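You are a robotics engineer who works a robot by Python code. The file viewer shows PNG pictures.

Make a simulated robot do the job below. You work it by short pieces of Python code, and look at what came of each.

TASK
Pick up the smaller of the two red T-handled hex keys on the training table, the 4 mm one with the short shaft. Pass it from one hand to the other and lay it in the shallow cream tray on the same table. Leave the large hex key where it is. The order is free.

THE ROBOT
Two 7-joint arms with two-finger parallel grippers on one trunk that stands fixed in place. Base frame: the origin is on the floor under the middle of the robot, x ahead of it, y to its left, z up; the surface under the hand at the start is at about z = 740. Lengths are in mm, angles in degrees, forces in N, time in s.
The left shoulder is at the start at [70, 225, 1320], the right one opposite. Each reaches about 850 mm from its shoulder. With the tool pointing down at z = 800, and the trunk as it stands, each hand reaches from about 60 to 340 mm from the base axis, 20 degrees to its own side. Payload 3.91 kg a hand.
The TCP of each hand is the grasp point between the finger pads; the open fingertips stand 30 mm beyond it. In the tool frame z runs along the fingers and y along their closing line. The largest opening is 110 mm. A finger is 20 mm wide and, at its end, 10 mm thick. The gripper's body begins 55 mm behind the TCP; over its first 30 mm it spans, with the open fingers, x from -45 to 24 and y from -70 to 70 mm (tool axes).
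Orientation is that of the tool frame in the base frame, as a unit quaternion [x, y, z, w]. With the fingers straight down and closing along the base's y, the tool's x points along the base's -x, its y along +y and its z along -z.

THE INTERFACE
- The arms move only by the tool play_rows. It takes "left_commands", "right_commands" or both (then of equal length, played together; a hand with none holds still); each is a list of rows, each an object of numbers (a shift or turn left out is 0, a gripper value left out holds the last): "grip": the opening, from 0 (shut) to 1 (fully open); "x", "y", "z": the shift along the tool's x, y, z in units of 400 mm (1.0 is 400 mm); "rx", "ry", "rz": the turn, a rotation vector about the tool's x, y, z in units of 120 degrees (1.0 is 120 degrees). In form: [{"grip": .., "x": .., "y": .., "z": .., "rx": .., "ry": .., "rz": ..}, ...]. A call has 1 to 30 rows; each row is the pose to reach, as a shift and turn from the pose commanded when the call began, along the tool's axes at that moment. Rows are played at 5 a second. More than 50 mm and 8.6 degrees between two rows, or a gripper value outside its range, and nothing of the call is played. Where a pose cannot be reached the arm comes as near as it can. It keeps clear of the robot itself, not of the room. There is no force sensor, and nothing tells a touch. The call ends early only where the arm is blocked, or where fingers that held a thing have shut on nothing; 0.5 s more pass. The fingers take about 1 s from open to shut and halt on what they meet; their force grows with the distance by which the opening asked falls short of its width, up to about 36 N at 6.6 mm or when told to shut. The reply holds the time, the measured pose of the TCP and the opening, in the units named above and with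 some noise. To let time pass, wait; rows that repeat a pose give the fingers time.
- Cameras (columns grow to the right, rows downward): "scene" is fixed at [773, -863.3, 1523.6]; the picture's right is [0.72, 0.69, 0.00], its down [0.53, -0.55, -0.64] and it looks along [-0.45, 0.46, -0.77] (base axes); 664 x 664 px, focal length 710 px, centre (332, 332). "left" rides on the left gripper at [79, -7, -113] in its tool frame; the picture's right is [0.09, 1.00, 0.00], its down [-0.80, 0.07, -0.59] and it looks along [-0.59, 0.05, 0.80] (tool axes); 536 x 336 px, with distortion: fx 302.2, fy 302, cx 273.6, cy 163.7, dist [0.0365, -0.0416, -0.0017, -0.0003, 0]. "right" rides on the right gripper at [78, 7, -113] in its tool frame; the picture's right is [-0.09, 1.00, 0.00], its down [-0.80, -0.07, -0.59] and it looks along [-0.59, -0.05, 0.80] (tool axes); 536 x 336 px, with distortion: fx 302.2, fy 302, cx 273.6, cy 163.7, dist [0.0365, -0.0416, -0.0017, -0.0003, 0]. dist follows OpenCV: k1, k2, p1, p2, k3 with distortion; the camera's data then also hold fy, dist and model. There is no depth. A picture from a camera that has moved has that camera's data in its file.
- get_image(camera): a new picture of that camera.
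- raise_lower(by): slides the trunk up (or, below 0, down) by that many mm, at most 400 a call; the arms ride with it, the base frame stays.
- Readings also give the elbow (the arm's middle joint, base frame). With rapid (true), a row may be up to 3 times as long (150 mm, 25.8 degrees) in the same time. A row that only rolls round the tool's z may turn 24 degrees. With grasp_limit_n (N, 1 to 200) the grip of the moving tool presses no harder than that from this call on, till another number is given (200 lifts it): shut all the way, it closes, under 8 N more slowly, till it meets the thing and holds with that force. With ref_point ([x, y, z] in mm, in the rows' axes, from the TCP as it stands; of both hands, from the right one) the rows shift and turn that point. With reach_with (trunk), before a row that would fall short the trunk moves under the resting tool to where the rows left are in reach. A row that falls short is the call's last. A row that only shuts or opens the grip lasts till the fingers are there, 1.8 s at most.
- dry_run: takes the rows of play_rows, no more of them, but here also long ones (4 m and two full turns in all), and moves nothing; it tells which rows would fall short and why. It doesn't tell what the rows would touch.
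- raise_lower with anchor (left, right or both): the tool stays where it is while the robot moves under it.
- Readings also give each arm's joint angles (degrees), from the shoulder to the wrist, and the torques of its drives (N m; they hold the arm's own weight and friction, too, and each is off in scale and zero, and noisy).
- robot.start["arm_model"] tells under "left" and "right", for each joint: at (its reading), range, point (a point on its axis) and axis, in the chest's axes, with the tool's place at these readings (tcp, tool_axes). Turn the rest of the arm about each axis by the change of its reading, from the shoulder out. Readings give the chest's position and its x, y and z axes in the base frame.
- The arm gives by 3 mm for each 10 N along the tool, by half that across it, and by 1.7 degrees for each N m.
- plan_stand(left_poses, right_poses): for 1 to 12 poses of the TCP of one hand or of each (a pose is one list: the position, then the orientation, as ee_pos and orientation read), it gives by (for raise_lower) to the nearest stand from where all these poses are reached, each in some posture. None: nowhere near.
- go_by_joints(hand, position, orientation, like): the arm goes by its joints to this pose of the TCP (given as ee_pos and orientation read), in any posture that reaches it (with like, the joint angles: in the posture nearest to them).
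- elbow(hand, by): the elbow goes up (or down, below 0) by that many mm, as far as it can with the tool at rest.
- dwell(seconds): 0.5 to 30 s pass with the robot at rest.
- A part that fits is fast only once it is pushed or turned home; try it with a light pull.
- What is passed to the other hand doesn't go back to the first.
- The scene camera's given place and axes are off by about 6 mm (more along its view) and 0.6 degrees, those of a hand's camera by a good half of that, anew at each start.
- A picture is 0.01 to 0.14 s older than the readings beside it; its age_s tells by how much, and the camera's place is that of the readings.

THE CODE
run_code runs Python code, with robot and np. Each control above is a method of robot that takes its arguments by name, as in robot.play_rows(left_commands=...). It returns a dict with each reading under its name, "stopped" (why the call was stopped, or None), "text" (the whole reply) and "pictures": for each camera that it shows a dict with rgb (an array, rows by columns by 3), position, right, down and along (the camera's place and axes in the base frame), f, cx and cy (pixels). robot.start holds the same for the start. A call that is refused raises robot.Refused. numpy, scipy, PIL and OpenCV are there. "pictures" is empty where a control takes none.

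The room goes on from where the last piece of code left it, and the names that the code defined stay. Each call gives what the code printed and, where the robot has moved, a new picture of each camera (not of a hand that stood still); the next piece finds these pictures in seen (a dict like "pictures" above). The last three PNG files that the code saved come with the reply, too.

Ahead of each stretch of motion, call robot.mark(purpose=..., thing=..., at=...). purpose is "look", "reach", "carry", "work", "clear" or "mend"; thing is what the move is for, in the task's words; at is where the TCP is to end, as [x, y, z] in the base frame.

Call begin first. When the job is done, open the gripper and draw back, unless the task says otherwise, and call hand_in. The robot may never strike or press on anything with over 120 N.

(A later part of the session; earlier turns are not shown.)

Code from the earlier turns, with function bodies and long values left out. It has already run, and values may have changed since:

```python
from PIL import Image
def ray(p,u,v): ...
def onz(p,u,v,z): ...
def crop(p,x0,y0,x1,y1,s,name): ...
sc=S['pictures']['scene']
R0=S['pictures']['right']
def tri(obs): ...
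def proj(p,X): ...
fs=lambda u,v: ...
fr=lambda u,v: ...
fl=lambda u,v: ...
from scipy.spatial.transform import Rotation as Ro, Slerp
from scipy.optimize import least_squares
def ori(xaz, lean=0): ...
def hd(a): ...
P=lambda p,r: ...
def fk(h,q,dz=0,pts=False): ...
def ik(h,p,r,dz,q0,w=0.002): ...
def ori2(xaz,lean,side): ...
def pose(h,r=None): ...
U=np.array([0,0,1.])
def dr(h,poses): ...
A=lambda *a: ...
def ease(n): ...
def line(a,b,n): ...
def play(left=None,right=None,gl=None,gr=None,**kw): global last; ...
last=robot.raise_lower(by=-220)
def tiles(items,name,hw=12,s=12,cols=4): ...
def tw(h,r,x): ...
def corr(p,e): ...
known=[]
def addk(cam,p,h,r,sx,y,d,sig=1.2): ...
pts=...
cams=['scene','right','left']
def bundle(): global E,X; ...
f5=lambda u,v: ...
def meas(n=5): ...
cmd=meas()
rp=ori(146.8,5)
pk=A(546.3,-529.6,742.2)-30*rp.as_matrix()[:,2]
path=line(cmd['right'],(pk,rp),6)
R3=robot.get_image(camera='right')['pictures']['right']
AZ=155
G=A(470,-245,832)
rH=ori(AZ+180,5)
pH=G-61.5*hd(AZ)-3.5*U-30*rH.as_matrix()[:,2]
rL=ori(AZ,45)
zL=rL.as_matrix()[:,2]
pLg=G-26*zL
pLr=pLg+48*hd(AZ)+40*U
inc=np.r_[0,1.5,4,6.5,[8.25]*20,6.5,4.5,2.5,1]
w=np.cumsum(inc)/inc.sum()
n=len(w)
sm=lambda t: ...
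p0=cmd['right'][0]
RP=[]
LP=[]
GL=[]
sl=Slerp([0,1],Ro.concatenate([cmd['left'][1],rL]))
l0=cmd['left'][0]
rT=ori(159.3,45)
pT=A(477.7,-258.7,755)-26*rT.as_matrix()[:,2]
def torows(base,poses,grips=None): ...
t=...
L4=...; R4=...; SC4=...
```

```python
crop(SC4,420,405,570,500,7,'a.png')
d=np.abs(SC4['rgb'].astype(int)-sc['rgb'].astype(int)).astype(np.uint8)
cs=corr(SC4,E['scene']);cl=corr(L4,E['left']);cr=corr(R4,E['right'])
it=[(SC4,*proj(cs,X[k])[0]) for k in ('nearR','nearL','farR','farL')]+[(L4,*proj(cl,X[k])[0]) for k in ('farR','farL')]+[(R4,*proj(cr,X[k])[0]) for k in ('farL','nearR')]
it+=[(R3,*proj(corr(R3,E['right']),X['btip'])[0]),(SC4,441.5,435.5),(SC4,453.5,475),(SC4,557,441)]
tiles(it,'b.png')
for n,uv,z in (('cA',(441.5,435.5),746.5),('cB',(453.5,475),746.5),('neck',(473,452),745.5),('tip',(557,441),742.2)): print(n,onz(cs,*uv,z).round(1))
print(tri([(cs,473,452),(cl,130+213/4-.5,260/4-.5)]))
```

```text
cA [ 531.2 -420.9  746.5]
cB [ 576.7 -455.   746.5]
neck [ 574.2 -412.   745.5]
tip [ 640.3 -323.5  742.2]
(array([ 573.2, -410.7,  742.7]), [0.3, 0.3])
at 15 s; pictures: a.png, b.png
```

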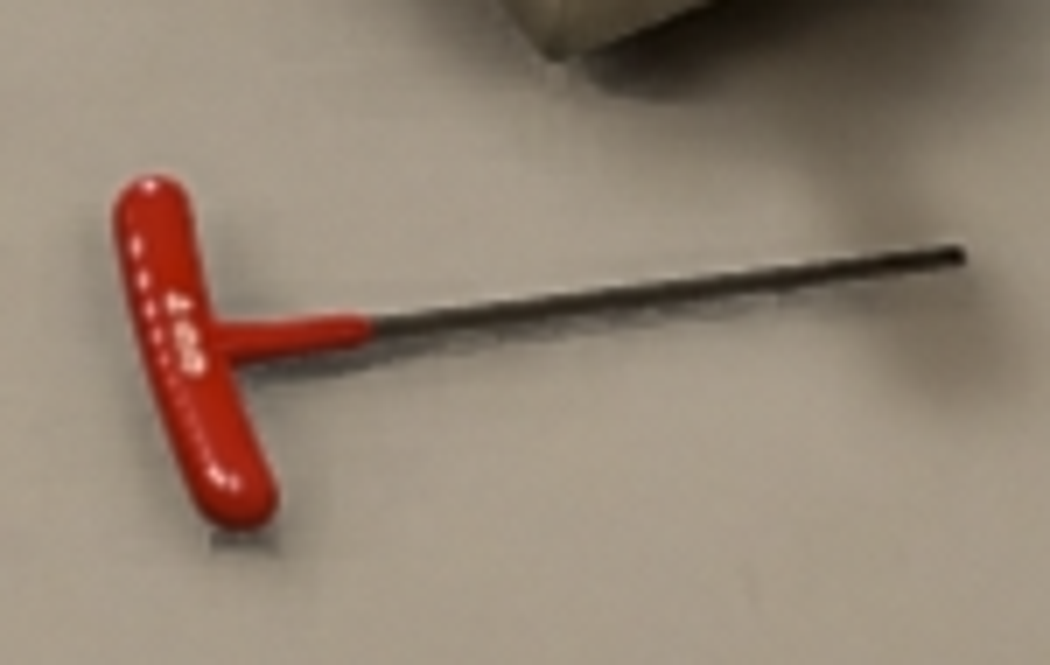

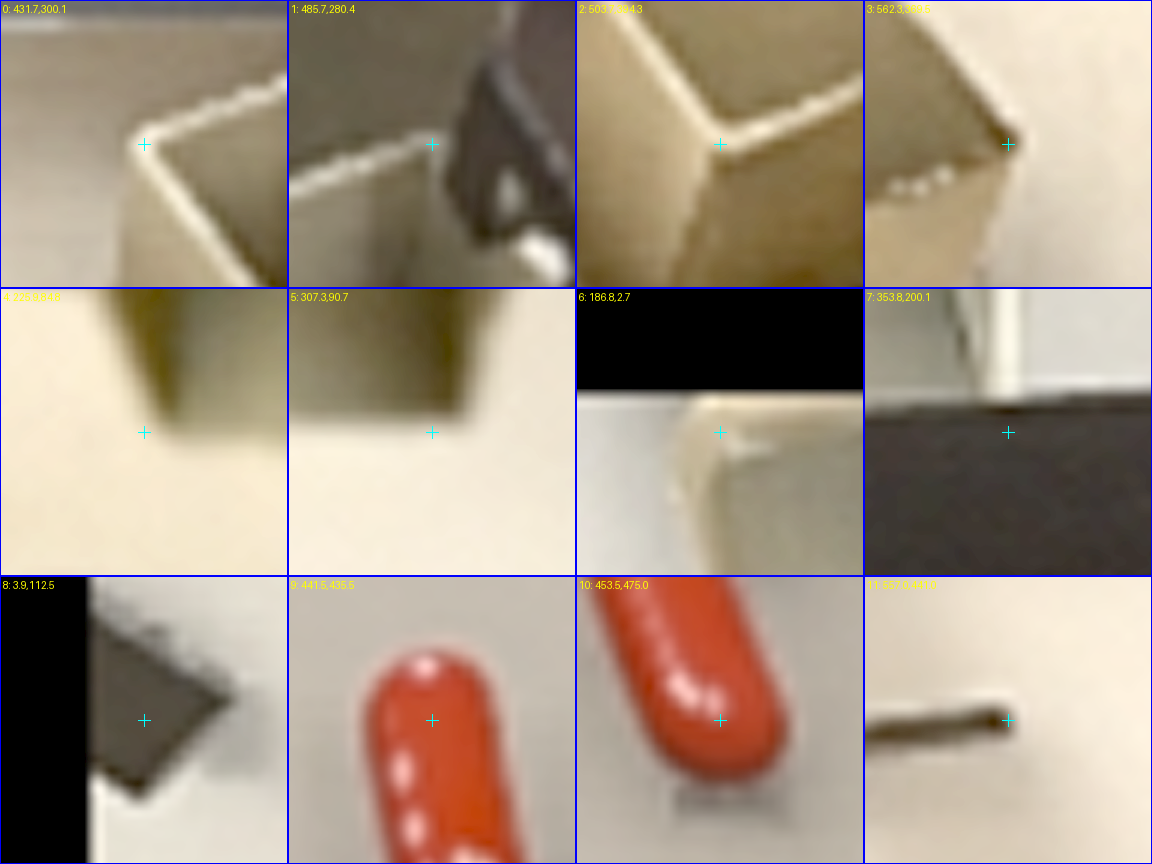

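```python
def at(i,dx,dy): return (it[i][0],it[i][1]+dx,it[i][2]+dy)
pts['btip'].append(('right',*at(8,3.4,2.4)))
pts['farR'].append(('left',*at(4,2.6,0.0)))
pts['farL']+= [('left',*at(5,2.0,-1.5)),('right',*at(6,-1.8,0.3))]
pts['farL']=[o for o in pts['farL'] if o[1] is not R0]
pts['neck2']=[('scene',SC4,472.3,451.4),('left',L4,130+210/4-.5,260/4-.5)]
def bundle():
    global E,X
    names=list(pts);pid=list({id(o[1]) for n in names for o in pts[n] if o[0]!='scene'});k=18+3*len(names)
    x0=np.r_[np.zeros(18),np.concatenate([tri([o[1:] for o in pts[n]])[0] for n in names]),np.zeros(6*len(pid))]
    sg=np.r_[4,4,8,.4,.4,.4,[2,2,4,.25,.25,.25]*2]
    def f(x):
        e=dict(zip(cams,x[:18].reshape(3,6)));pe=dict(zip(pid,x[k:].reshape(-1,6)));res=[x[:18]/sg,x[k:]/np.tile([.5,.5,.5,.08,.08,.08],len(pid))]
        for c,p,Xk,uv,s in known: res.append((proj(corr(p,e[c]),Xk)[0]-uv)/s)
        for i,n in enumerate(names):
            for c,p,u,v in pts[n]: res.append((proj(corr(p,e[c]+pe.get(id(p),0)),x[18+3*i:21+3*i])[0]-[u,v])/0.6)
        return np.concatenate(res)
    s=least_squares(f,x0);sd=np.sqrt(np.diag(np.linalg.inv(s.jac.T@s.jac)))
    E=dict(zip(cams,s.x[:18].reshape(3,6)));X={n:s.x[18+3*i:21+3*i] for i,n in enumerate(names)}
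    print('rms',np.sqrt(np.mean(s.fun**2)),'max',np.abs(s.fun).max())
    for c in cams: print(c,E[c].round(2))
    for i,n in enumerate(names): print(n,X[n].round(1),sd[18+3*i:21+3*i].round(1))
bundle()
ka=53.2;hc=X['neck2']-33.8*hd(ka);hc[2]=747
gp=hc+17.5*hd(ka+90)+0.7*hd(ka)
print(hc,gp)
rp2=ori(ka-90-4.6,0);pk2=A(gp[0],gp[1],771)
AZ=155;HC=G-68*hd(AZ)
rH2=ori(AZ-94.6,0);pH2=HC+17.5*hd(AZ+90)+24*U
seq=[(pk2+35*U,rp2),(pk2,rp2),(pk2+60*U,rp2),((pk2+pH2)/2+40*U,ori(10,0)),(pH2,rH2)]
print(robot.dry_run(right_commands=torows(cmd['right'],seq))['text'])
for s in (85,75,68,60,52):
    pl=HC+s*hd(AZ)-23*zL
    print(s,robot.dry_run(right_commands=torows(cmd['right'],seq+[seq[-1]]),left_commands=torows(cmd['left'],[cmd['left']]*5+[(pl,rL)]))['text'])
```

```text
rms 0.5308958010242161 max 1.8808697721964762
scene [-0.63 -0.63  4.82  0.29 -0.33  0.05]
right [ 0.1   1.44 -3.18 -0.02 -0.16  0.07]
left [-0.6  -0.92  4.5  -0.09  0.05 -0.1 ]
neck [ 555.2 -535.4  745.7] [0.6 0.5 1.1]
hB [ 543.7 -494.1  745.8] [0.6 0.5 1.1]
tip [ 648.5 -595.8  742.1] [0.8 0.8 1.8]
btip [ 454.1 -635.3  742.3] [0.6 0.8 1. ]
nearR [ 393.4 -275.1  782.4] [0.6 0.6 1. ]
nearL [ 424.8 -190.   781.7] [0.6 0.7 1. ]
farR [ 561.5 -337.7  781.6] [0.7 0.7 0.9]
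farL [ 593.1 -252.6  781.8] [0.5 0.7 1. ]
nearRb [ 393.  -276.1  741.3] [0.6 0.7 1.1]
neck2 [ 572.5 -411.5  743.9] [0.8 0.9 1.2]
[ 552.24791247 -438.61396547  747.        ] [ 538.65443    -427.57054054  747.        ]
every row is in reach
85 every row is in reach
75 every row is in reach
68 every row is in reach
60 every row is in reach
52 every row is in reach
at 15 s; pictures: scene
```

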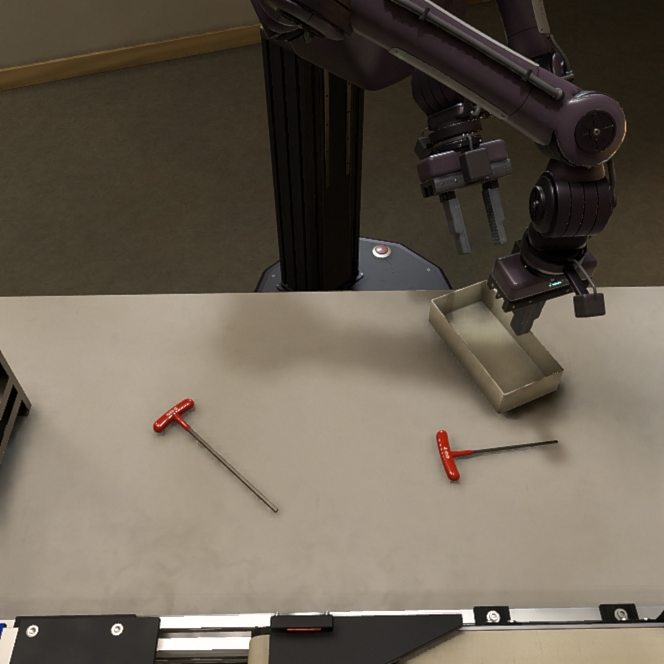

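```python
robot.mark(purpose='mend',thing='small red T-handled hex key',at=[float(v) for v in pk2])
p0,q0=cmd['right'];h2=pk2+36*U
path=line(cmd['right'],(h2,rp2),8)
path=[(A(p[0],p[1],p0[2]+(h2[2]-p0[2])*s**3),r) for (p,r),s in zip(path,ease(8))]
r5=play(right=path,gr=[.08,.16,.24,.32,.36,.36,.36,.36])
R5=robot.get_image(camera='right')['pictures']['right']
crop(R5,150,0,390,200,5,'a.png')
```

```text
None
clock: 17.1
left_ee_pos: [407.5, -216.5, 890.6]
left_orientation: [0.198, 0.903, -0.082, 0.373]
left_opening: 42.8
left_joint angles: [38.1, -7.4, -69.6, 103.3, -6.6, -92.4, 57.2]
left_joint torques: [10.21, -8.35, 4.85, 7.07, 0.67, 0.46, -0.09]
left_elbow: [256.9, 166.2, 875.8]
right_ee_pos: [540.9, -423.6, 805.2]
right_orientation: [0.935, -0.355, 0.001, 0.001]
right_opening: 40.1
right_joint angles: [-59.3, 135.3, 28.3, 78.3, -55.2, 28.0, -17.5]
right_joint torques: [17.31, 4.01, 6.53, -5.14, -0.1, -0.04, 0.16]
right_elbow: [268.8, -427.8, 1197.2]
right joints allow a turn about the tool's z of: [190.0, -170.0]
trunk travel left (down, up): [-595.0, 345.0]
chest position: [4.5, -2.8, 1099.6]
chest axes: [[1.0, 0.0, -0.0039], [0.0, 1.0, 0.0024], [0.0039, -0.0024, 1.0]]
at 17 s; pictures: scene, right, a.png
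```

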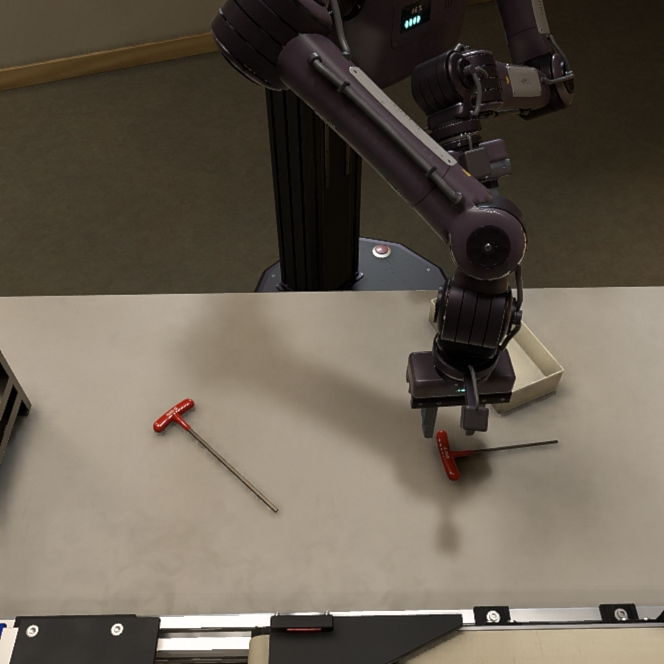

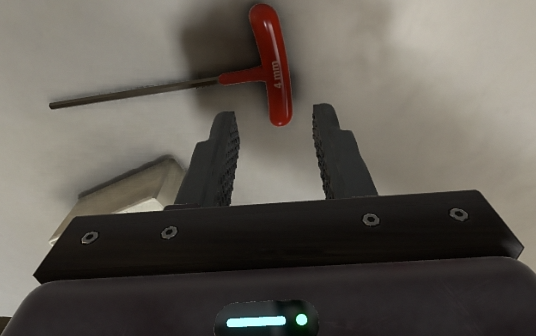

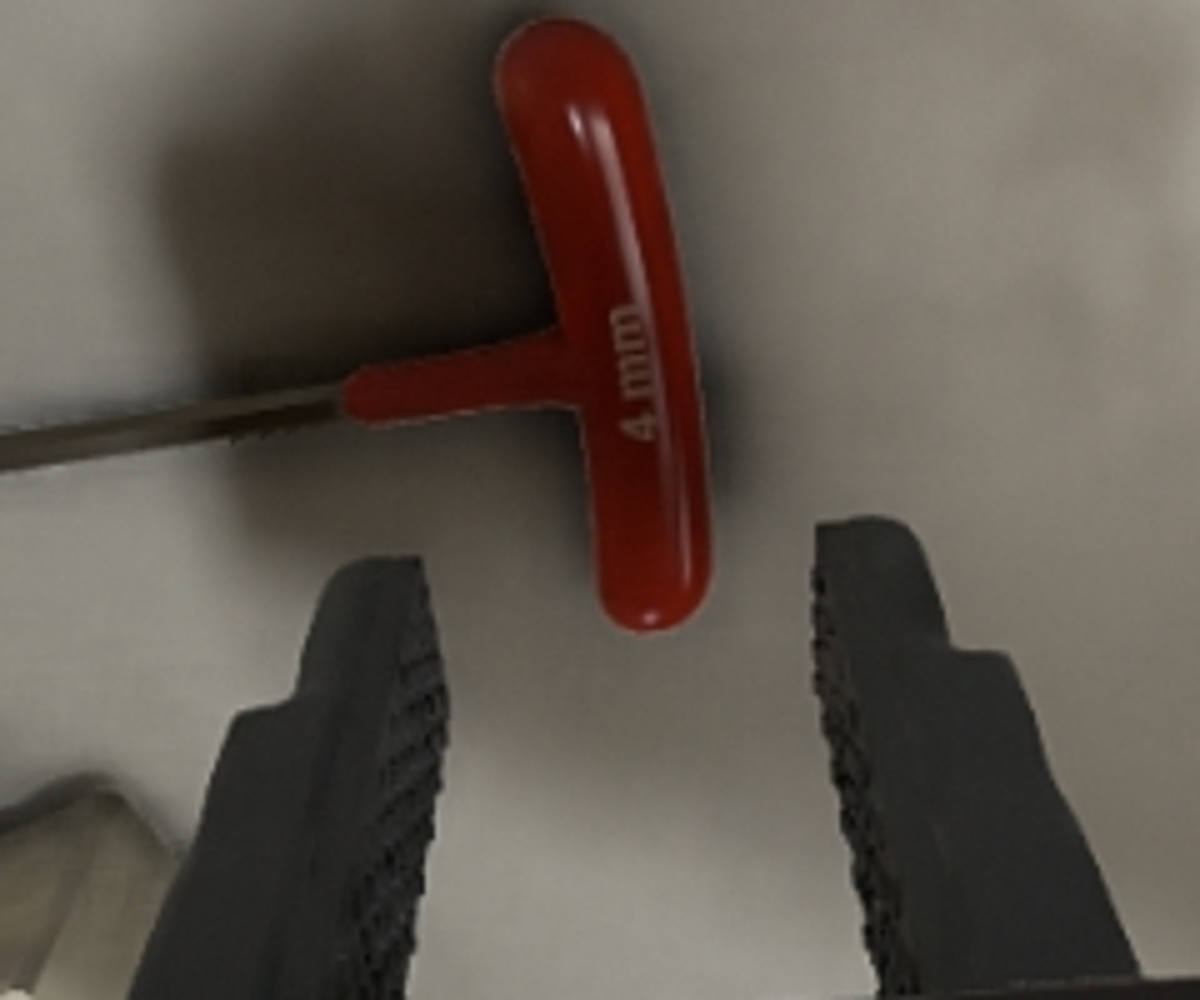

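```python
pts['neck2'].append(('right',R5,*f5(350,397)))
pts['tip2']=[('scene',SC4,557.2,441),('right',R5,49.5,105.5)]
pts['cA2']=[('scene',SC4,441.2,435.3),('right',R5,*f5(655,575))]
pts['cB2']=[('scene',SC4,453.3,474.6),('right',R5,*f5(566,87))]
bundle()
c5=corr(R5,E['right']);zh=(X['cA2'][2]+X['cB2'][2])/2
p5,q5=pose('right',r5)
for n,uv in dict(l1=(581,415),l2=(588,490),l3=(597,570),r1=(703,400),r2=(710,480),r3=(713,565),nk1=(575,407),nk2=(470,412),nk3=(380,425),end=(655,632)).items():
    w_=onz(c5,*f5(*uv),zh);print(n,w_.round(1),q5.inv().apply(w_-p5).round(1))
d=X['tip2']-X['neck2'];print(np.degrees(np.arctan2(d[1],d[0])),d)
```

```text
rms 0.5262048737034016 max 1.9641890791656635
scene [-1.08 -1.05  4.53  0.25 -0.29 -0.01]
right [ 0.22  1.38 -2.92 -0.04 -0.14  0.09]
left [-0.69 -1.05  4.66 -0.13  0.09 -0.11]
neck [ 555.6 -535.3  745.5] [0.5 0.5 1.1]
hB [ 544.  -494.   745.6] [0.5 0.5 1.1]
tip [ 648.9 -595.6  741.9] [0.7 0.8 1.8]
btip [ 454.4 -635.3  742. ] [0.6 0.7 1. ]
nearR [ 393.6 -275.   782.3] [0.6 0.6 1. ]
nearL [ 425.1 -189.9  781.7] [0.6 0.7 1. ]
farR [ 561.7 -337.5  781.6] [0.7 0.6 0.9]
farL [ 593.1 -252.5  781.9] [0.5 0.7 1. ]
nearRb [ 393.3 -276.   741.2] [0.6 0.7 1.1]
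neck2 [ 573.4 -411.3  744. ] [0.5 0.7 1.2]
tip2 [ 641.2 -322.9  742.6] [0.6 1.9 2.3]
cA2 [ 530.5 -419.   743.4] [1.7 2.1 4.8]
cB2 [ 577.3 -454.4  746.6] [0.6 0.8 2.7]
l1 [ 552.9 -428.4  745. ] [12.  -4.4 60.2]
l2 [ 545.8 -421.9  745. ] [ 2.4 -4.6 60.2]
l3 [ 537.6 -414.7  745. ] [-8.5 -4.6 60.2]
r1 [ 543.5 -439.7  745. ] [12.5 10.2 60.3]
r2 [ 535.8 -433.2  745. ] [ 2.3 10.5 60.2]
r3 [ 527.3 -425.3  745. ] [-9.2 10.2 60.2]
nk1 [ 554.1 -428.7  745. ] [13.  -5.  60.2]
nk2 [ 562.8 -419.6  745. ] [ 13.6 -17.6  60.2]
nk3 [ 569.6 -411.   745. ] [ 13.  -28.6  60.2]
end [ 526.  -413.2  745. ] [-18.2   2.1  60.2]
52.51025806694267 [67.83283424 88.43424926 -1.40216678]
at 17 s; pictures: none, as the robot has not moved
```

```python
cmd['right']=(p5,q5)
pk2=p5+q5.apply([-0.3,2.8,0]);pk2[2]=770.0
robot.mark(purpose='mend',thing='small red T-handled hex key',at=[float(v) for v in pk2])
path=line(cmd['right'],(pk2,rp2),5)
r6=play(right=path+[path[-1]],gr=list(np.linspace(0.34,0.25,5))+[0],grasp_limit_n=20)
R6=robot.get_image(camera='right')['pictures']['right']
crop(R6,0,0,400,200,3,'a.png')
```

```text
None
clock: 19.5
left_ee_pos: [407.6, -216.5, 890.5]
left_orientation: [0.198, 0.903, -0.082, 0.373]
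left_opening: 42.8
left_joint angles: [38.1, -7.5, -69.6, 103.3, -6.6, -92.4, 57.1]
left_joint torques: [9.66, -8.5, 4.86, 7.16, 0.7, 0.45, -0.07]
left_elbow: [256.5, 167.0, 874.0]
right_ee_pos: [536.9, -428.9, 770.5]
right_orientation: [0.935, -0.355, -0.003, -0.002]
right_opening: 13.9
right_joint angles: [-64.3, 135.3, 28.2, 76.3, -51.1, 27.1, -17.1]
right_joint torques: [16.51, 3.92, 6.13, -4.95, -0.03, -0.02, 0.11]
right_elbow: [275.7, -429.9, 1178.3]
right joints allow a turn about the tool's z of: [190.0, -170.0]
trunk travel left (down, up): [-595.0, 345.0]
chest position: [4.4, -2.8, 1099.6]
chest axes: [[1.0, 0.0, -0.0038], [0.0, 1.0, 0.0023], [0.0038, -0.0023, 1.0]]
at 20 s; pictures: scene, right, a.png
```

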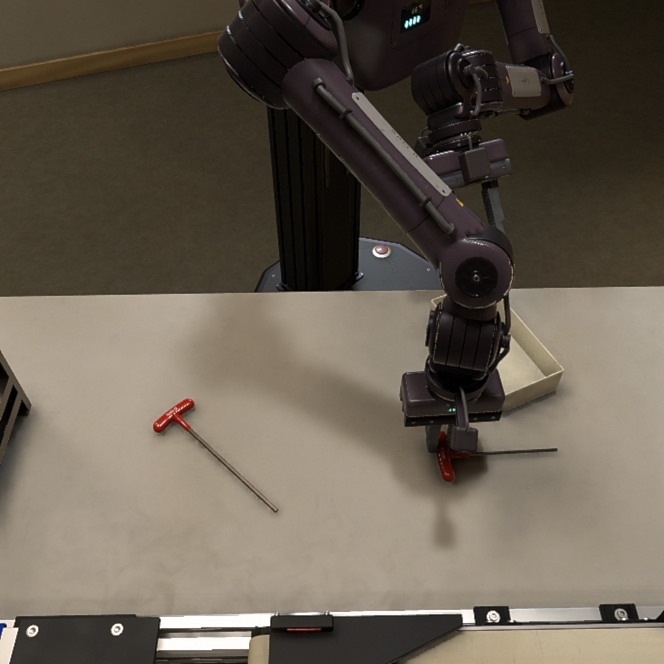

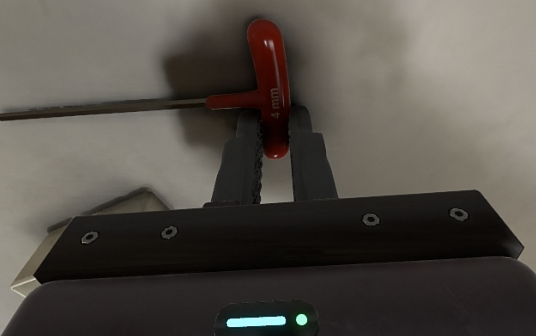

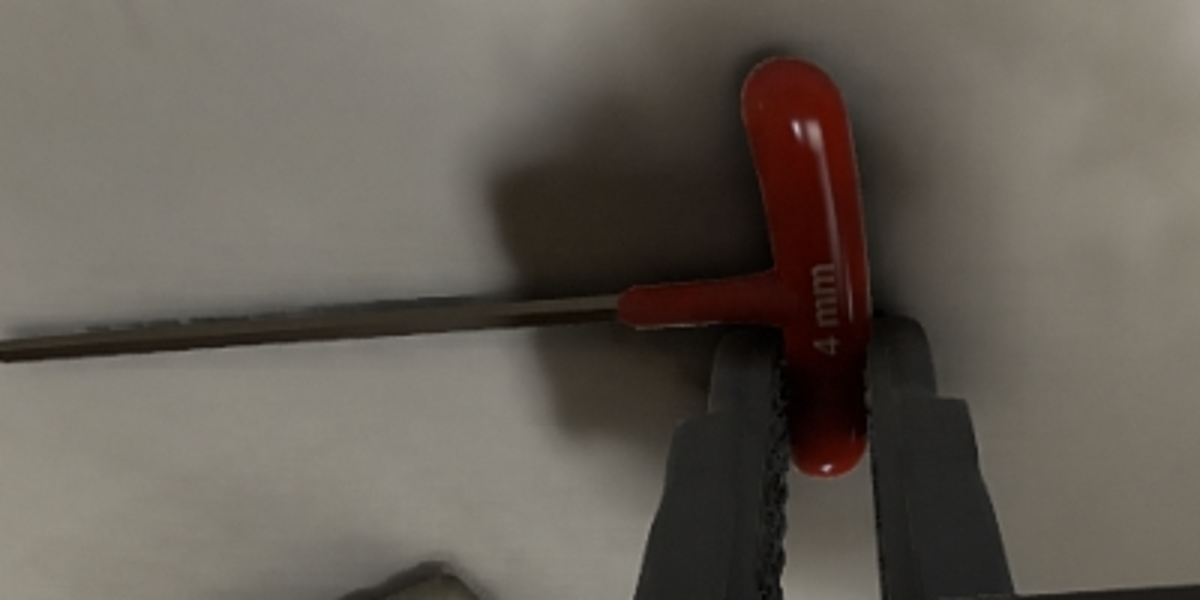

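```python
cmd['right']=pose('right',r6)
up=cmd['right'][0]+30*U
robot.mark(purpose='carry',thing='small red T-handled hex key',at=[float(v) for v in up])
r7=play(right=line(cmd['right'],(up,cmd['right'][1]),4),gr=[0]*4)
R7=robot.get_image(camera='right')['pictures']['right'];SC7=robot.get_image(camera='scene')['pictures']['scene'];L7=robot.get_image(camera='left')['pictures']['left']
R7b=robot.get_image(camera='right')['pictures']['right']
Image.fromarray(np.vstack([p['rgb'][:170,:400] for p in (R6,R7,R7b)])).resize((800,1020),Image.BICUBIC).save('a.png')
crop(L7,0,0,400,200,3,'b.png')
```

```text
None
clock: 20.7
left_ee_pos: [407.8, -216.4, 890.5]
left_orientation: [0.198, 0.903, -0.082, 0.373]
left_opening: 42.8
left_joint angles: [38.1, -7.5, -69.6, 103.3, -6.6, -92.4, 57.1]
left_joint torques: [10.01, -8.26, 4.75, 7.26, 0.7, 0.45, -0.09]
left_elbow: [256.5, 167.0, 874.0]
right_ee_pos: [538.1, -429.4, 800.2]
right_orientation: [0.935, -0.356, -0.004, -0.002]
right_opening: 13.9
right_joint angles: [-59.6, 135.1, 27.3, 78.0, -54.2, 28.6, -17.9]
right_joint torques: [17.13, 4.76, 6.17, -5.43, -0.13, 0.06, 0.1]
right_elbow: [270.0, -428.9, 1195.4]
right joints allow a turn about the tool's z of: [190.0, -170.0]
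trunk travel left (down, up): [-595.0, 345.0]
chest position: [4.6, -2.7, 1099.6]
chest axes: [[1.0, 0.0, -0.004], [0.0, 1.0, 0.0023], [0.004, -0.0023, 1.0]]
at 21 s; pictures: scene, right, a.png, b.png
```

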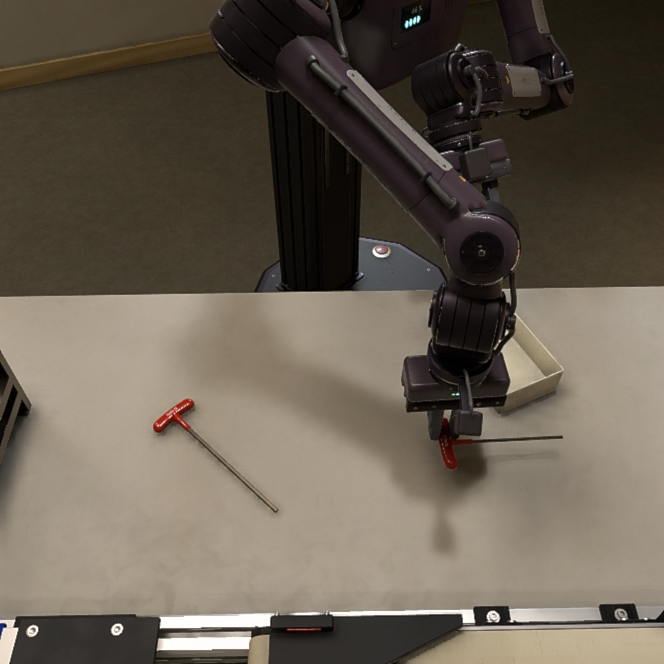

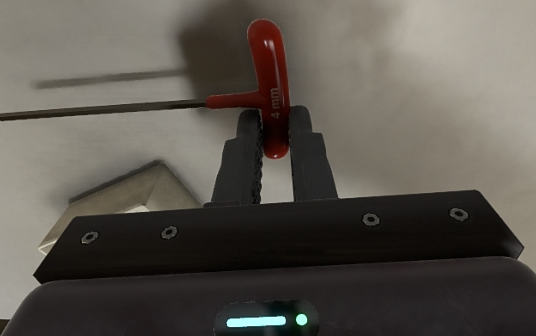

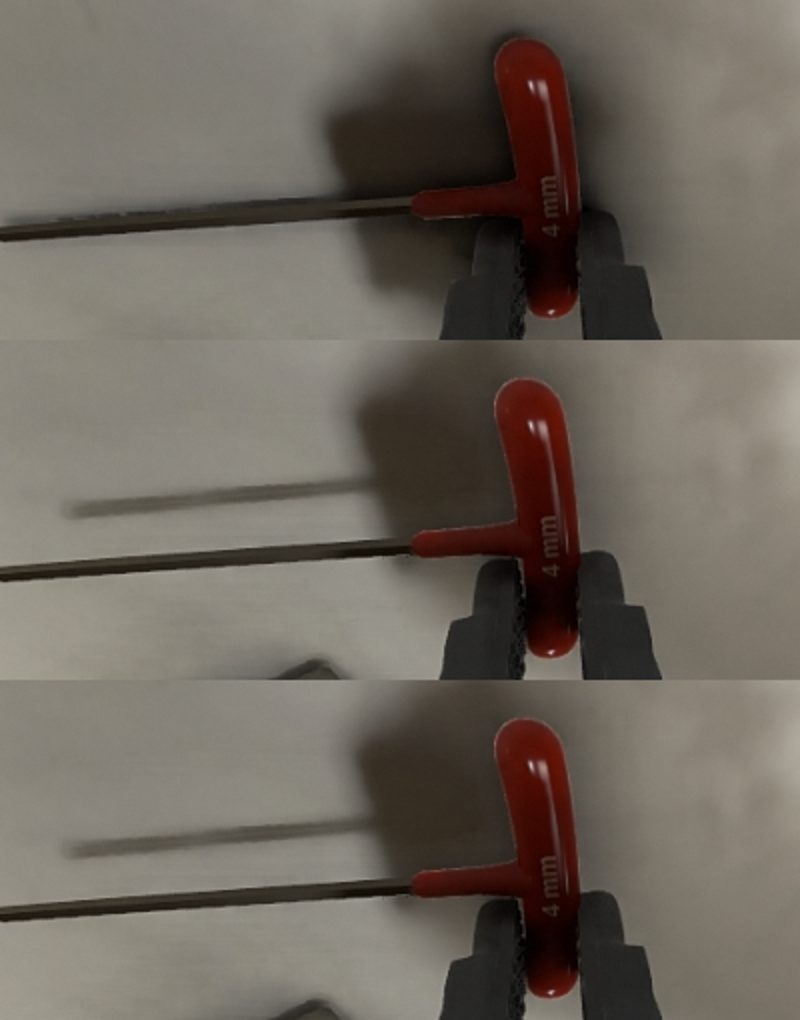

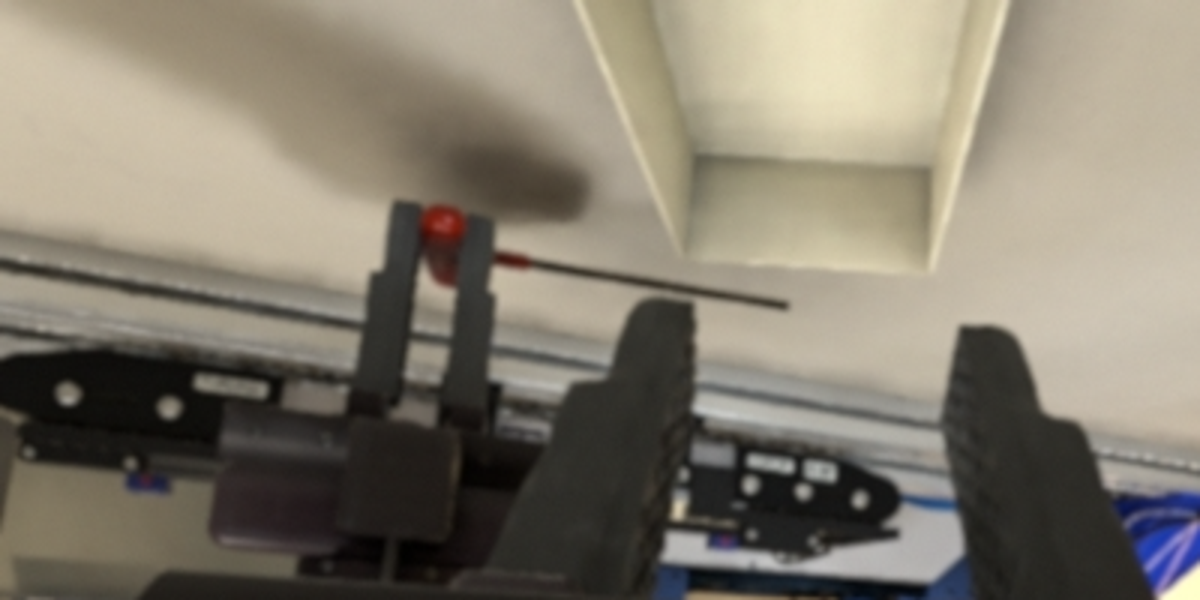

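```python
cs=corr(SC7,E['scene']);cl=corr(L7,E['left']);cr=corr(R7,E['right'])
p7,q7=pose('right',r7)
tp,e1=tri([(cs,562.3,437),(cl,262.7,101.3)]);nk,e2=tri([(cr,208,101.8),(cl,175,87)])
tipT=q7.inv().apply(tp-p7);nkT=q7.inv().apply(nk-p7);print(tipT,e1,nkT,e2)
cmd['right']=(p7,q7)
rH2=ori(AZ-90,0);pH2=HC-rH2.apply([nkT[0],0,24.5])
inc=np.r_[0,1,3.5,6.5,[8.2]*10,6.5,4.5,2.5,1];w=np.cumsum(inc)/inc.sum();n=len(w)
sl=Slerp([0,1],Ro.concatenate([q7,rH2]));RP=[]
for i in range(n):
    p=p7+(pH2-p7)*sm(i/(n-1));p[2]=p7[2]+(pH2[2]-p7[2])*(1-(1-min(1,(i+.6)/7))**2)
    RP.append((p,sl(min(1,w[i]))))
print([(p+r.apply(tipT)).round(0).tolist() for p,r in RP])
robot.mark(purpose='carry',thing='small red T-handled hex key',at=[float(v) for v in pH2])
r8=play(right=RP,gr=[0]*n)
L8,R8,SC8=[robot.get_image(camera=c)['pictures'][c] for c in ('left','right','scene')]
crop(L8,130,0,410,200,4,'a.png');crop(SC8,420,160,644,400,4,'b.png');crop(R8,0,0,400,200,3,'c.png')
```

```text
[  17.02610479 -145.05255105   30.77903816] [0.2, 0.2] [ 15.73707613 -31.58986165  26.68923146] [0.3, 0.3]
[[647.0, -332.0, 779.0], [645.0, -329.0, 792.0], [639.0, -319.0, 804.0], [626.0, -302.0, 813.0], [608.0, -282.0, 819.0], [588.0, -264.0, 824.0], [567.0, -247.0, 826.0], [546.0, -232.0, 826.0], [524.0, -219.0, 826.0], [502.0, -209.0, 826.0], [481.0, -202.0, 826.0], [461.0, -199.0, 826.0], [442.0, -199.0, 826.0], [425.0, -203.0, 826.0], [414.0, -206.0, 826.0], [406.0, -209.0, 826.0], [402.0, -211.0, 826.0], [401.0, -211.0, 826.0]]
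None
clock: 24.8
left_ee_pos: [408.1, -216.4, 891.0]
left_orientation: [0.198, 0.903, -0.082, 0.373]
left_opening: 42.8
left_joint angles: [38.2, -7.6, -69.4, 103.2, -6.7, -92.5, 57.0]
left_joint torques: [9.71, -8.89, 4.75, 7.61, 0.69, 0.44, -0.09]
left_elbow: [259.9, 164.8, 870.2]
right_ee_pos: [524.8, -286.6, 856.1]
right_orientation: [0.845, 0.536, 0.001, 0.002]
right_opening: 13.9
right_joint angles: [-52.3, 142.4, 36.2, 94.8, -59.2, 26.1, -104.3]
right_joint torques: [16.93, 3.63, 7.14, -5.18, -0.11, 0.06, 0.16]
right_elbow: [274.2, -398.6, 1237.7]
right joints allow a turn about the tool's z of: [280.0, -70.0]
trunk travel left (down, up): [-595.0, 345.0]
chest position: [4.3, -3.1, 1099.3]
chest axes: [[1.0, 0.0, -0.0039], [0.0, 1.0, 0.0018], [0.0039, -0.0018, 1.0]]
at 25 s; pictures: scene, right, a.png, b.png, c.png
```

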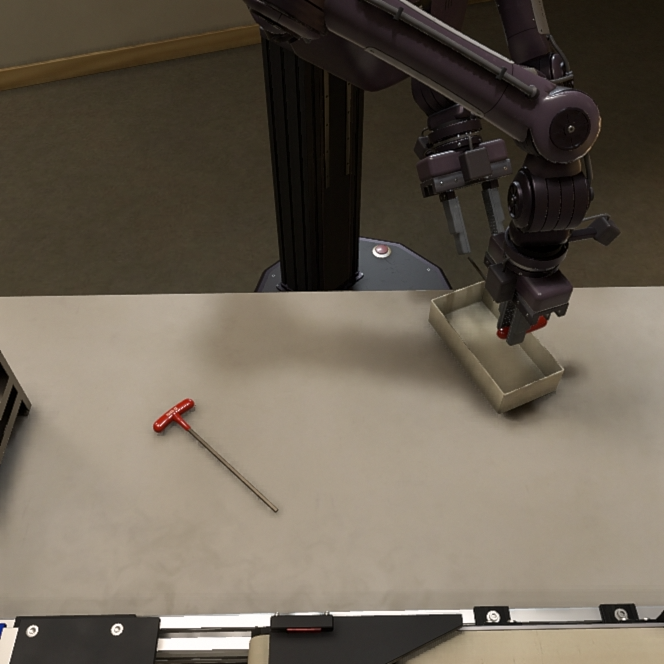

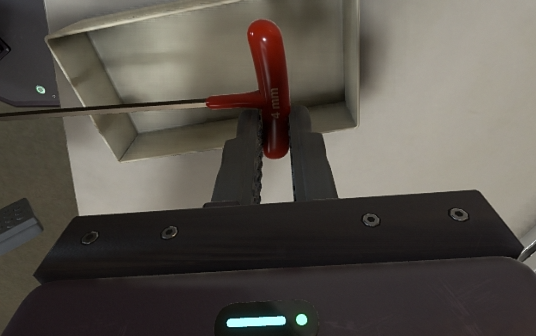

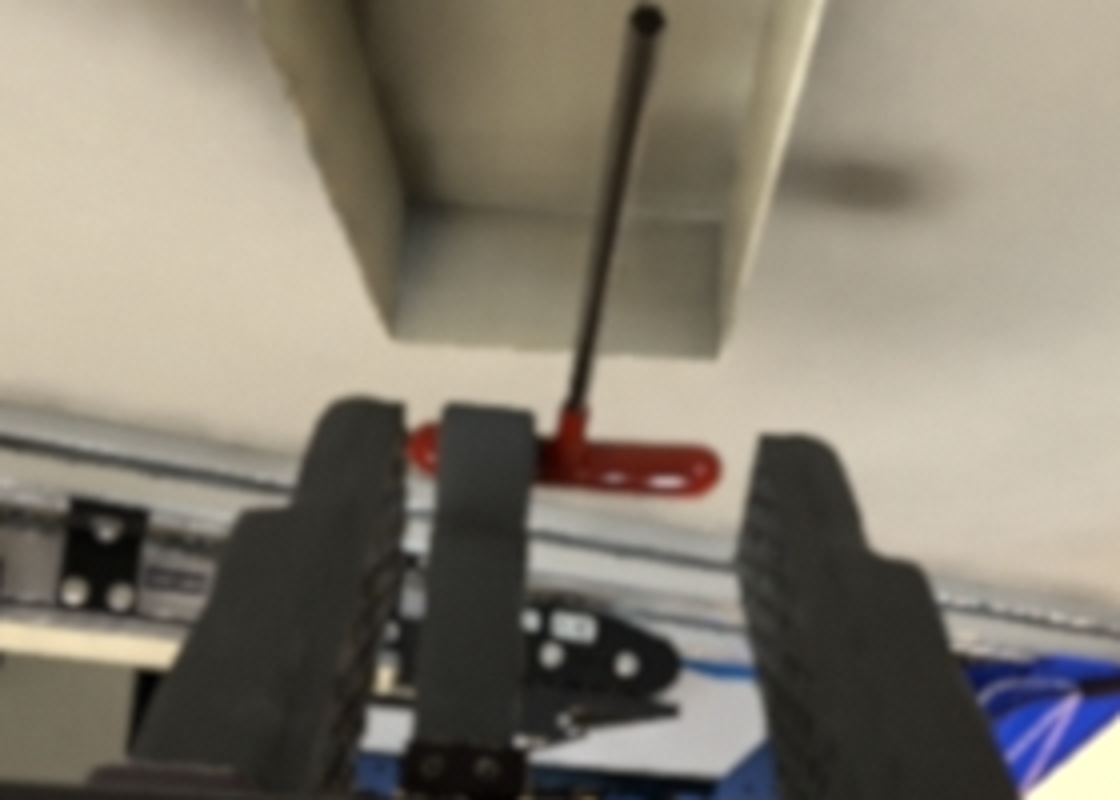

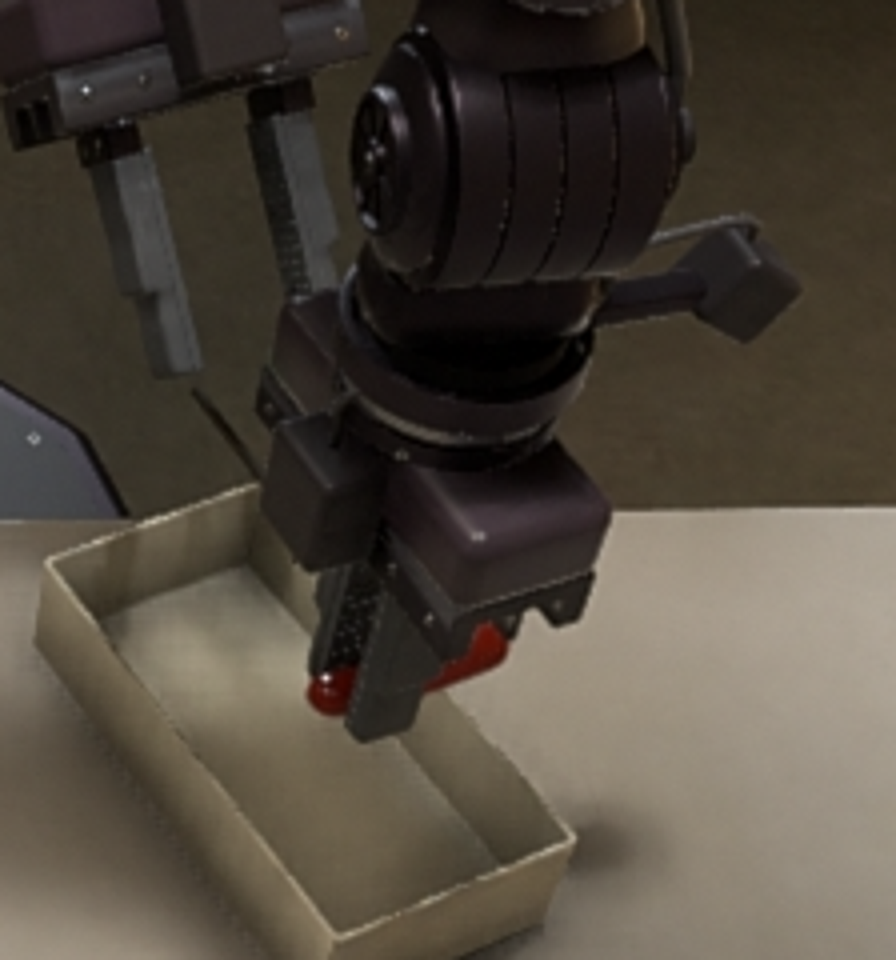

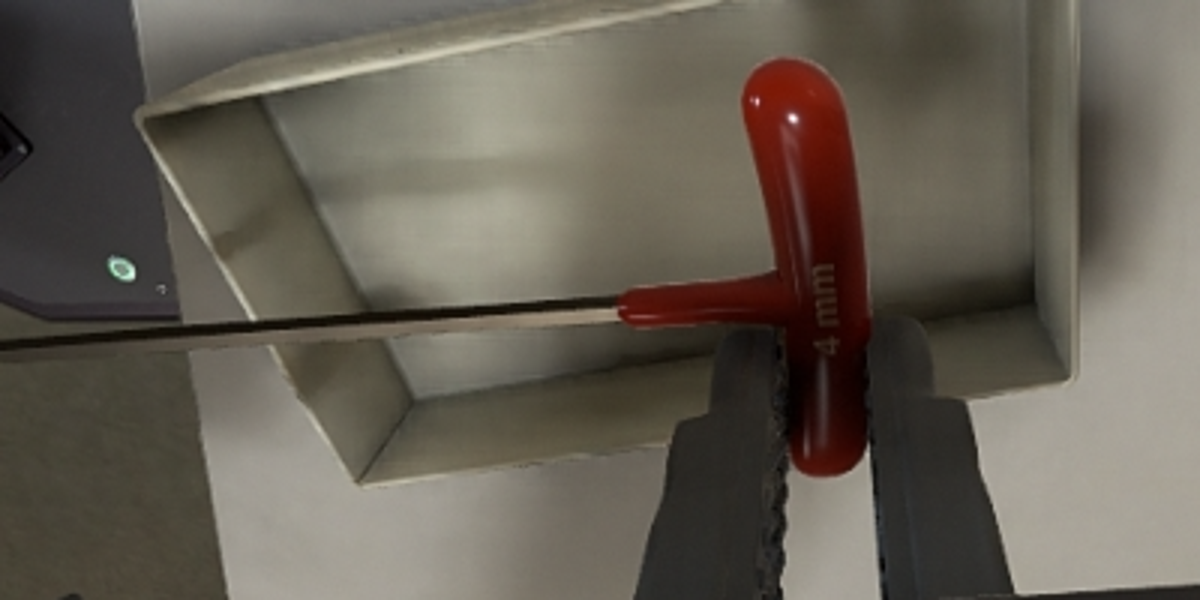

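```python
f3=lambda u,v:(u/3-.5,v/3-.5);f4=lambda u,v:(130+u/4-.5,v/4-.5)
pts['nearL'].append(('right',R8,*f3(139,117)));pts['nearR'].append(('right',R8,*f3(359,485)));pts['farR'].append(('right',R8,*f3(1073,380)))
pts['flFR']=[('right',R8,*f3(1034,302)),('left',L7,*f3(694,155))]
bundle()
cs=corr(SC8,E['scene']);cl=corr(L8,E['left']);cr=corr(R8,E['right'])
p8,q8=pose('right',r8)
tp,e1=tri([(cs,420+196/4-.5,160+390/4-.5),(cl,*f4(647,20))]);nk,e2=tri([(cr,208,101.8),(cl,*f4(574,415))])
print(tp,e1,(p8+q8.apply(tipT)).round(1),nk,e2,(p8+q8.apply(nkT)).round(1))
dk=(tp-nk)/np.linalg.norm(tp-nk);kaz=np.degrees(np.arctan2(dk[1],dk[0]));print(kaz,dk,np.linalg.norm(tp-nk))
Gs=nk+dk*(74-32)
rL2=ori(kaz,51);pLg=Gs-rL2.apply([0,0,22])
cmd['left']=pose('left',r8);print(pLg)
if max(e1+e2)<1.5 and np.linalg.norm(tp-p8-q8.apply(tipT))<5:
    robot.mark(purpose='reach',thing='small red T-handled hex key',at=[float(v) for v in pLg])
    r9=play(left=line(cmd['left'],(pLg,rL2),7),gl=np.linspace(.36,.2,7))
    L9,R9,SC9=[robot.get_image(camera=c)['pictures'][c] for c in ('left','right','scene')]
    crop(L9,130,0,410,200,4,'a.png');crop(R9,0,0,400,200,3,'c.png')
```

```text
rms 0.526563174258061 max 2.1971431039173694
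scene [-0.99 -0.69  4.77  0.27 -0.29 -0.02]
right [ 0.19  1.19 -2.5  -0.04 -0.12  0.1 ]
left [-0.47 -1.28  4.57 -0.25 -0.02 -0.1 ]
neck [ 555.5 -535.2  745.5] [0.5 0.5 1.1]
hB [ 543.9 -494.   745.7] [0.5 0.5 1.1]
tip [ 648.8 -595.4  741.9] [0.7 0.8 1.8]
btip [ 454.5 -635.1  741.9] [0.5 0.7 1. ]
nearR [ 393.6 -275.2  782.8] [0.5 0.5 0.8]
nearL [ 424.9 -190.1  782.5] [0.5 0.5 0.8]
farR [ 561.6 -338.2  782.6] [0.5 0.5 0.8]
farL [ 593.1 -253.   782.7] [0.5 0.6 0.9]
nearRb [ 393.3 -276.2  741.8] [0.6 0.6 1. ]
neck2 [ 573.4 -411.8  744.9] [0.5 0.6 1.1]
tip2 [ 641.  -322.6  742. ] [0.6 1.8 2.3]
cA2 [ 530.6 -419.2  743.9] [1.7 2.1 4.7]
cB2 [ 577.2 -454.4  746.7] [0.6 0.8 2.7]
flFR [ 560.7 -336.1  743.3] [0.7 0.9 1.4]
[ 400.7 -208.4  825.5] [0.7, 0.7] [ 401.  -209.5  824.7] [ 502.7 -256.4  830.9] [0.2, 0.2] [ 503.  -259.   829.3]
154.79887635452496 [-0.90378238  0.42530935 -0.0478473 ] 112.8590271090443
[ 449.27126368 -231.25706526  842.7354619 ]
None
clock: 26.5
left_ee_pos: [451.4, -231.4, 842.9]
left_orientation: [0.195, 0.881, -0.093, 0.42]
left_opening: 21.8
left_joint angles: [45.5, -3.7, -78.6, 94.2, -1.7, -78.3, 63.4]
left_joint torques: [10.67, -7.85, 6.4, 7.29, 1.01, 0.4, -0.09]
left_elbow: [283.9, 185.1, 893.3]
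right_ee_pos: [524.9, -286.7, 856.1]
right_orientation: [0.845, 0.536, 0.001, 0.002]
right_opening: 13.9
right_joint angles: [-52.3, 142.4, 36.1, 94.8, -59.2, 26.1, -104.3]
right_joint torques: [16.88, 2.97, 7.27, -4.79, -0.12, 0.04, 0.12]
right_elbow: [274.2, -398.6, 1237.7]
left joints allow a turn about the tool's z of: [240.0, -90.0]
trunk travel left (down, up): [-595.0, 345.0]
chest position: [4.5, -3.2, 1099.3]
chest axes: [[1.0, 0.0, -0.0041], [0.0, 1.0, 0.0019], [0.0041, -0.0019, 1.0]]
at 27 s; pictures: scene, left, a.png, c.png
```

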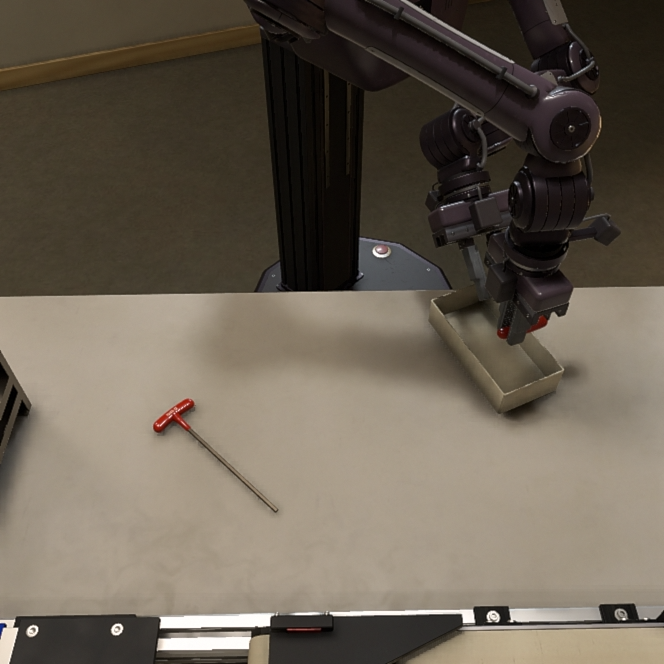

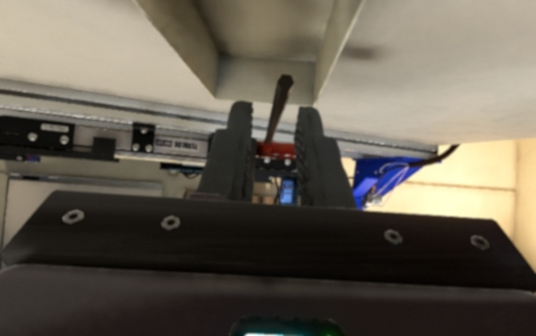

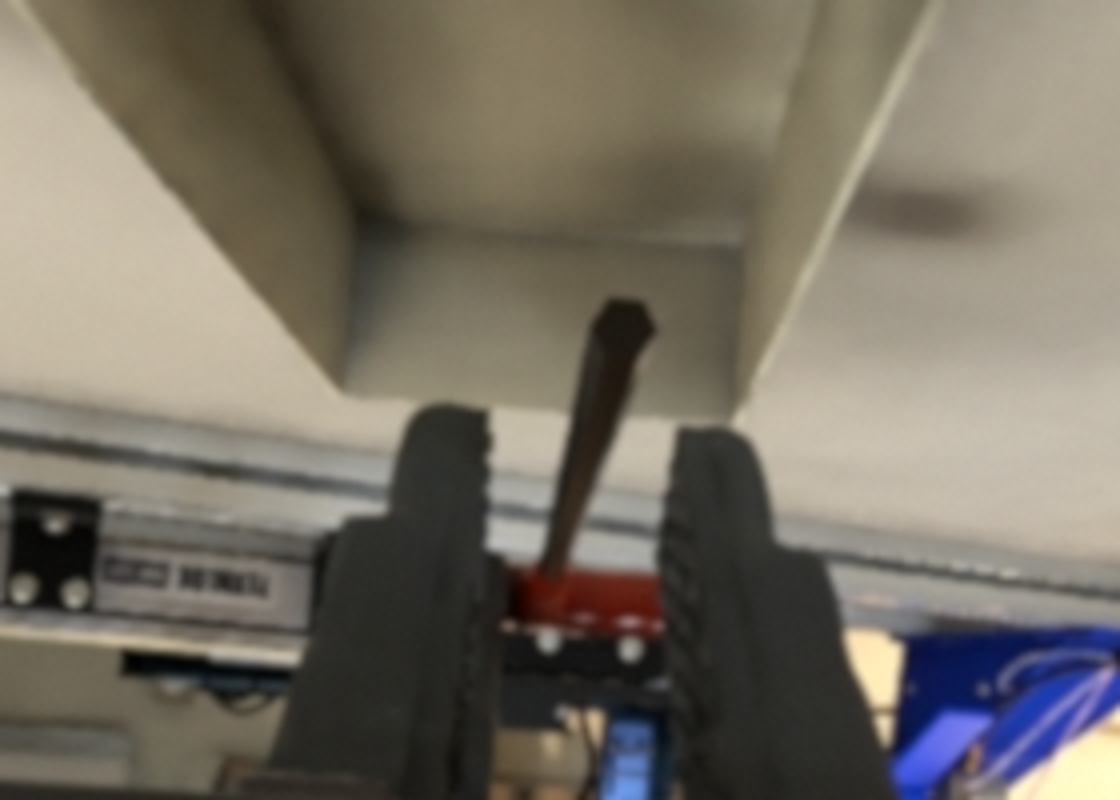

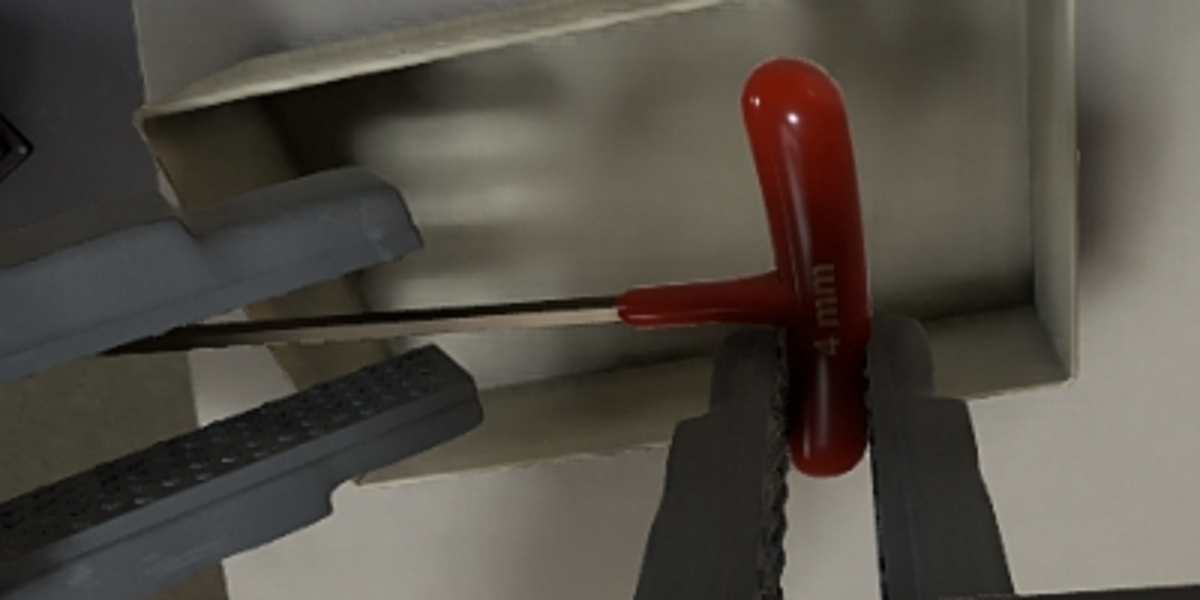

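```python
p9,q9=pose('left',r9);cl=corr(L9,E['left']);cr=corr(R9,E['right'])
tp,e1=tri([(cs,420+196/4-.5,160+390/4-.5),(corr(L8,E['left']),*f4(647,20)),(cl,*f4(623,324))]);nk,e2=tri([(cr,208,101.8),(cl,*f4(550,575))])
a,b=q9.inv().apply(tp-p9),q9.inv().apply(nk-p9);print(a,e1,b,e2)
for x in (10,0,-7): print((a+(b-a)*(x-a[0])/(b[0]-a[0])).round(1))
m=a+(b-a)*(2-a[0])/(b[0]-a[0])
cmd['left']=(p9,q9);pc=p9+q9.apply([0,m[1],0])
if abs(m[1])<2.5 and m[2]<23:
    robot.mark(purpose='reach',thing='small red T-handled hex key',at=[float(v) for v in pc])
    r10=play(left=[(pc,q9),(pc,q9)],gl=[.16,0],grasp_limit_n=20)
    L10,R10=[robot.get_image(camera=c)['pictures'][c] for c in ('left','right')]
    crop(L10,130,0,410,200,4,'a.png');crop(R10,0,0,400,200,3,'c.png')
```

```text
[ 48.54464766  -1.13070919 -32.10589791] [0.1, 1.3, 1.2] [-25.45035852  -2.66239173  52.52809649] [0.8, 0.8]
[10.  -1.9 12. ]
[ 0.  -2.1 23.4]
[-7.  -2.3 31.4]
None
clock: 28.1
left_ee_pos: [449.6, -233.0, 843.2]
left_orientation: [0.196, 0.882, -0.095, 0.419]
left_opening: 3.2
left_joint angles: [45.5, -4.0, -78.7, 94.1, -1.5, -78.6, 63.4]
left_joint torques: [11.65, -8.11, 5.96, 6.21, 1.0, 0.48, -0.06]
left_elbow: [287.2, 185.3, 894.7]
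right_ee_pos: [522.8, -287.9, 854.8]
right_orientation: [0.843, 0.538, 0.0, 0.004]
right_opening: 13.9
right_joint angles: [-52.2, 142.3, 36.0, 95.1, -59.1, 25.8, -104.4]
right_joint torques: [16.6, 3.76, 7.62, -4.52, -0.09, 0.24, 0.1]
right_elbow: [273.6, -401.2, 1237.6]
left joints allow a turn about the tool's z of: [240.0, -90.0]
trunk travel left (down, up): [-595.0, 345.0]
chest position: [4.5, -3.1, 1099.3]
chest axes: [[1.0, 0.0, -0.0041], [0.0, 1.0, 0.0018], [0.0041, -0.0018, 1.0]]
at 28 s; pictures: scene, left, a.png, c.png
```

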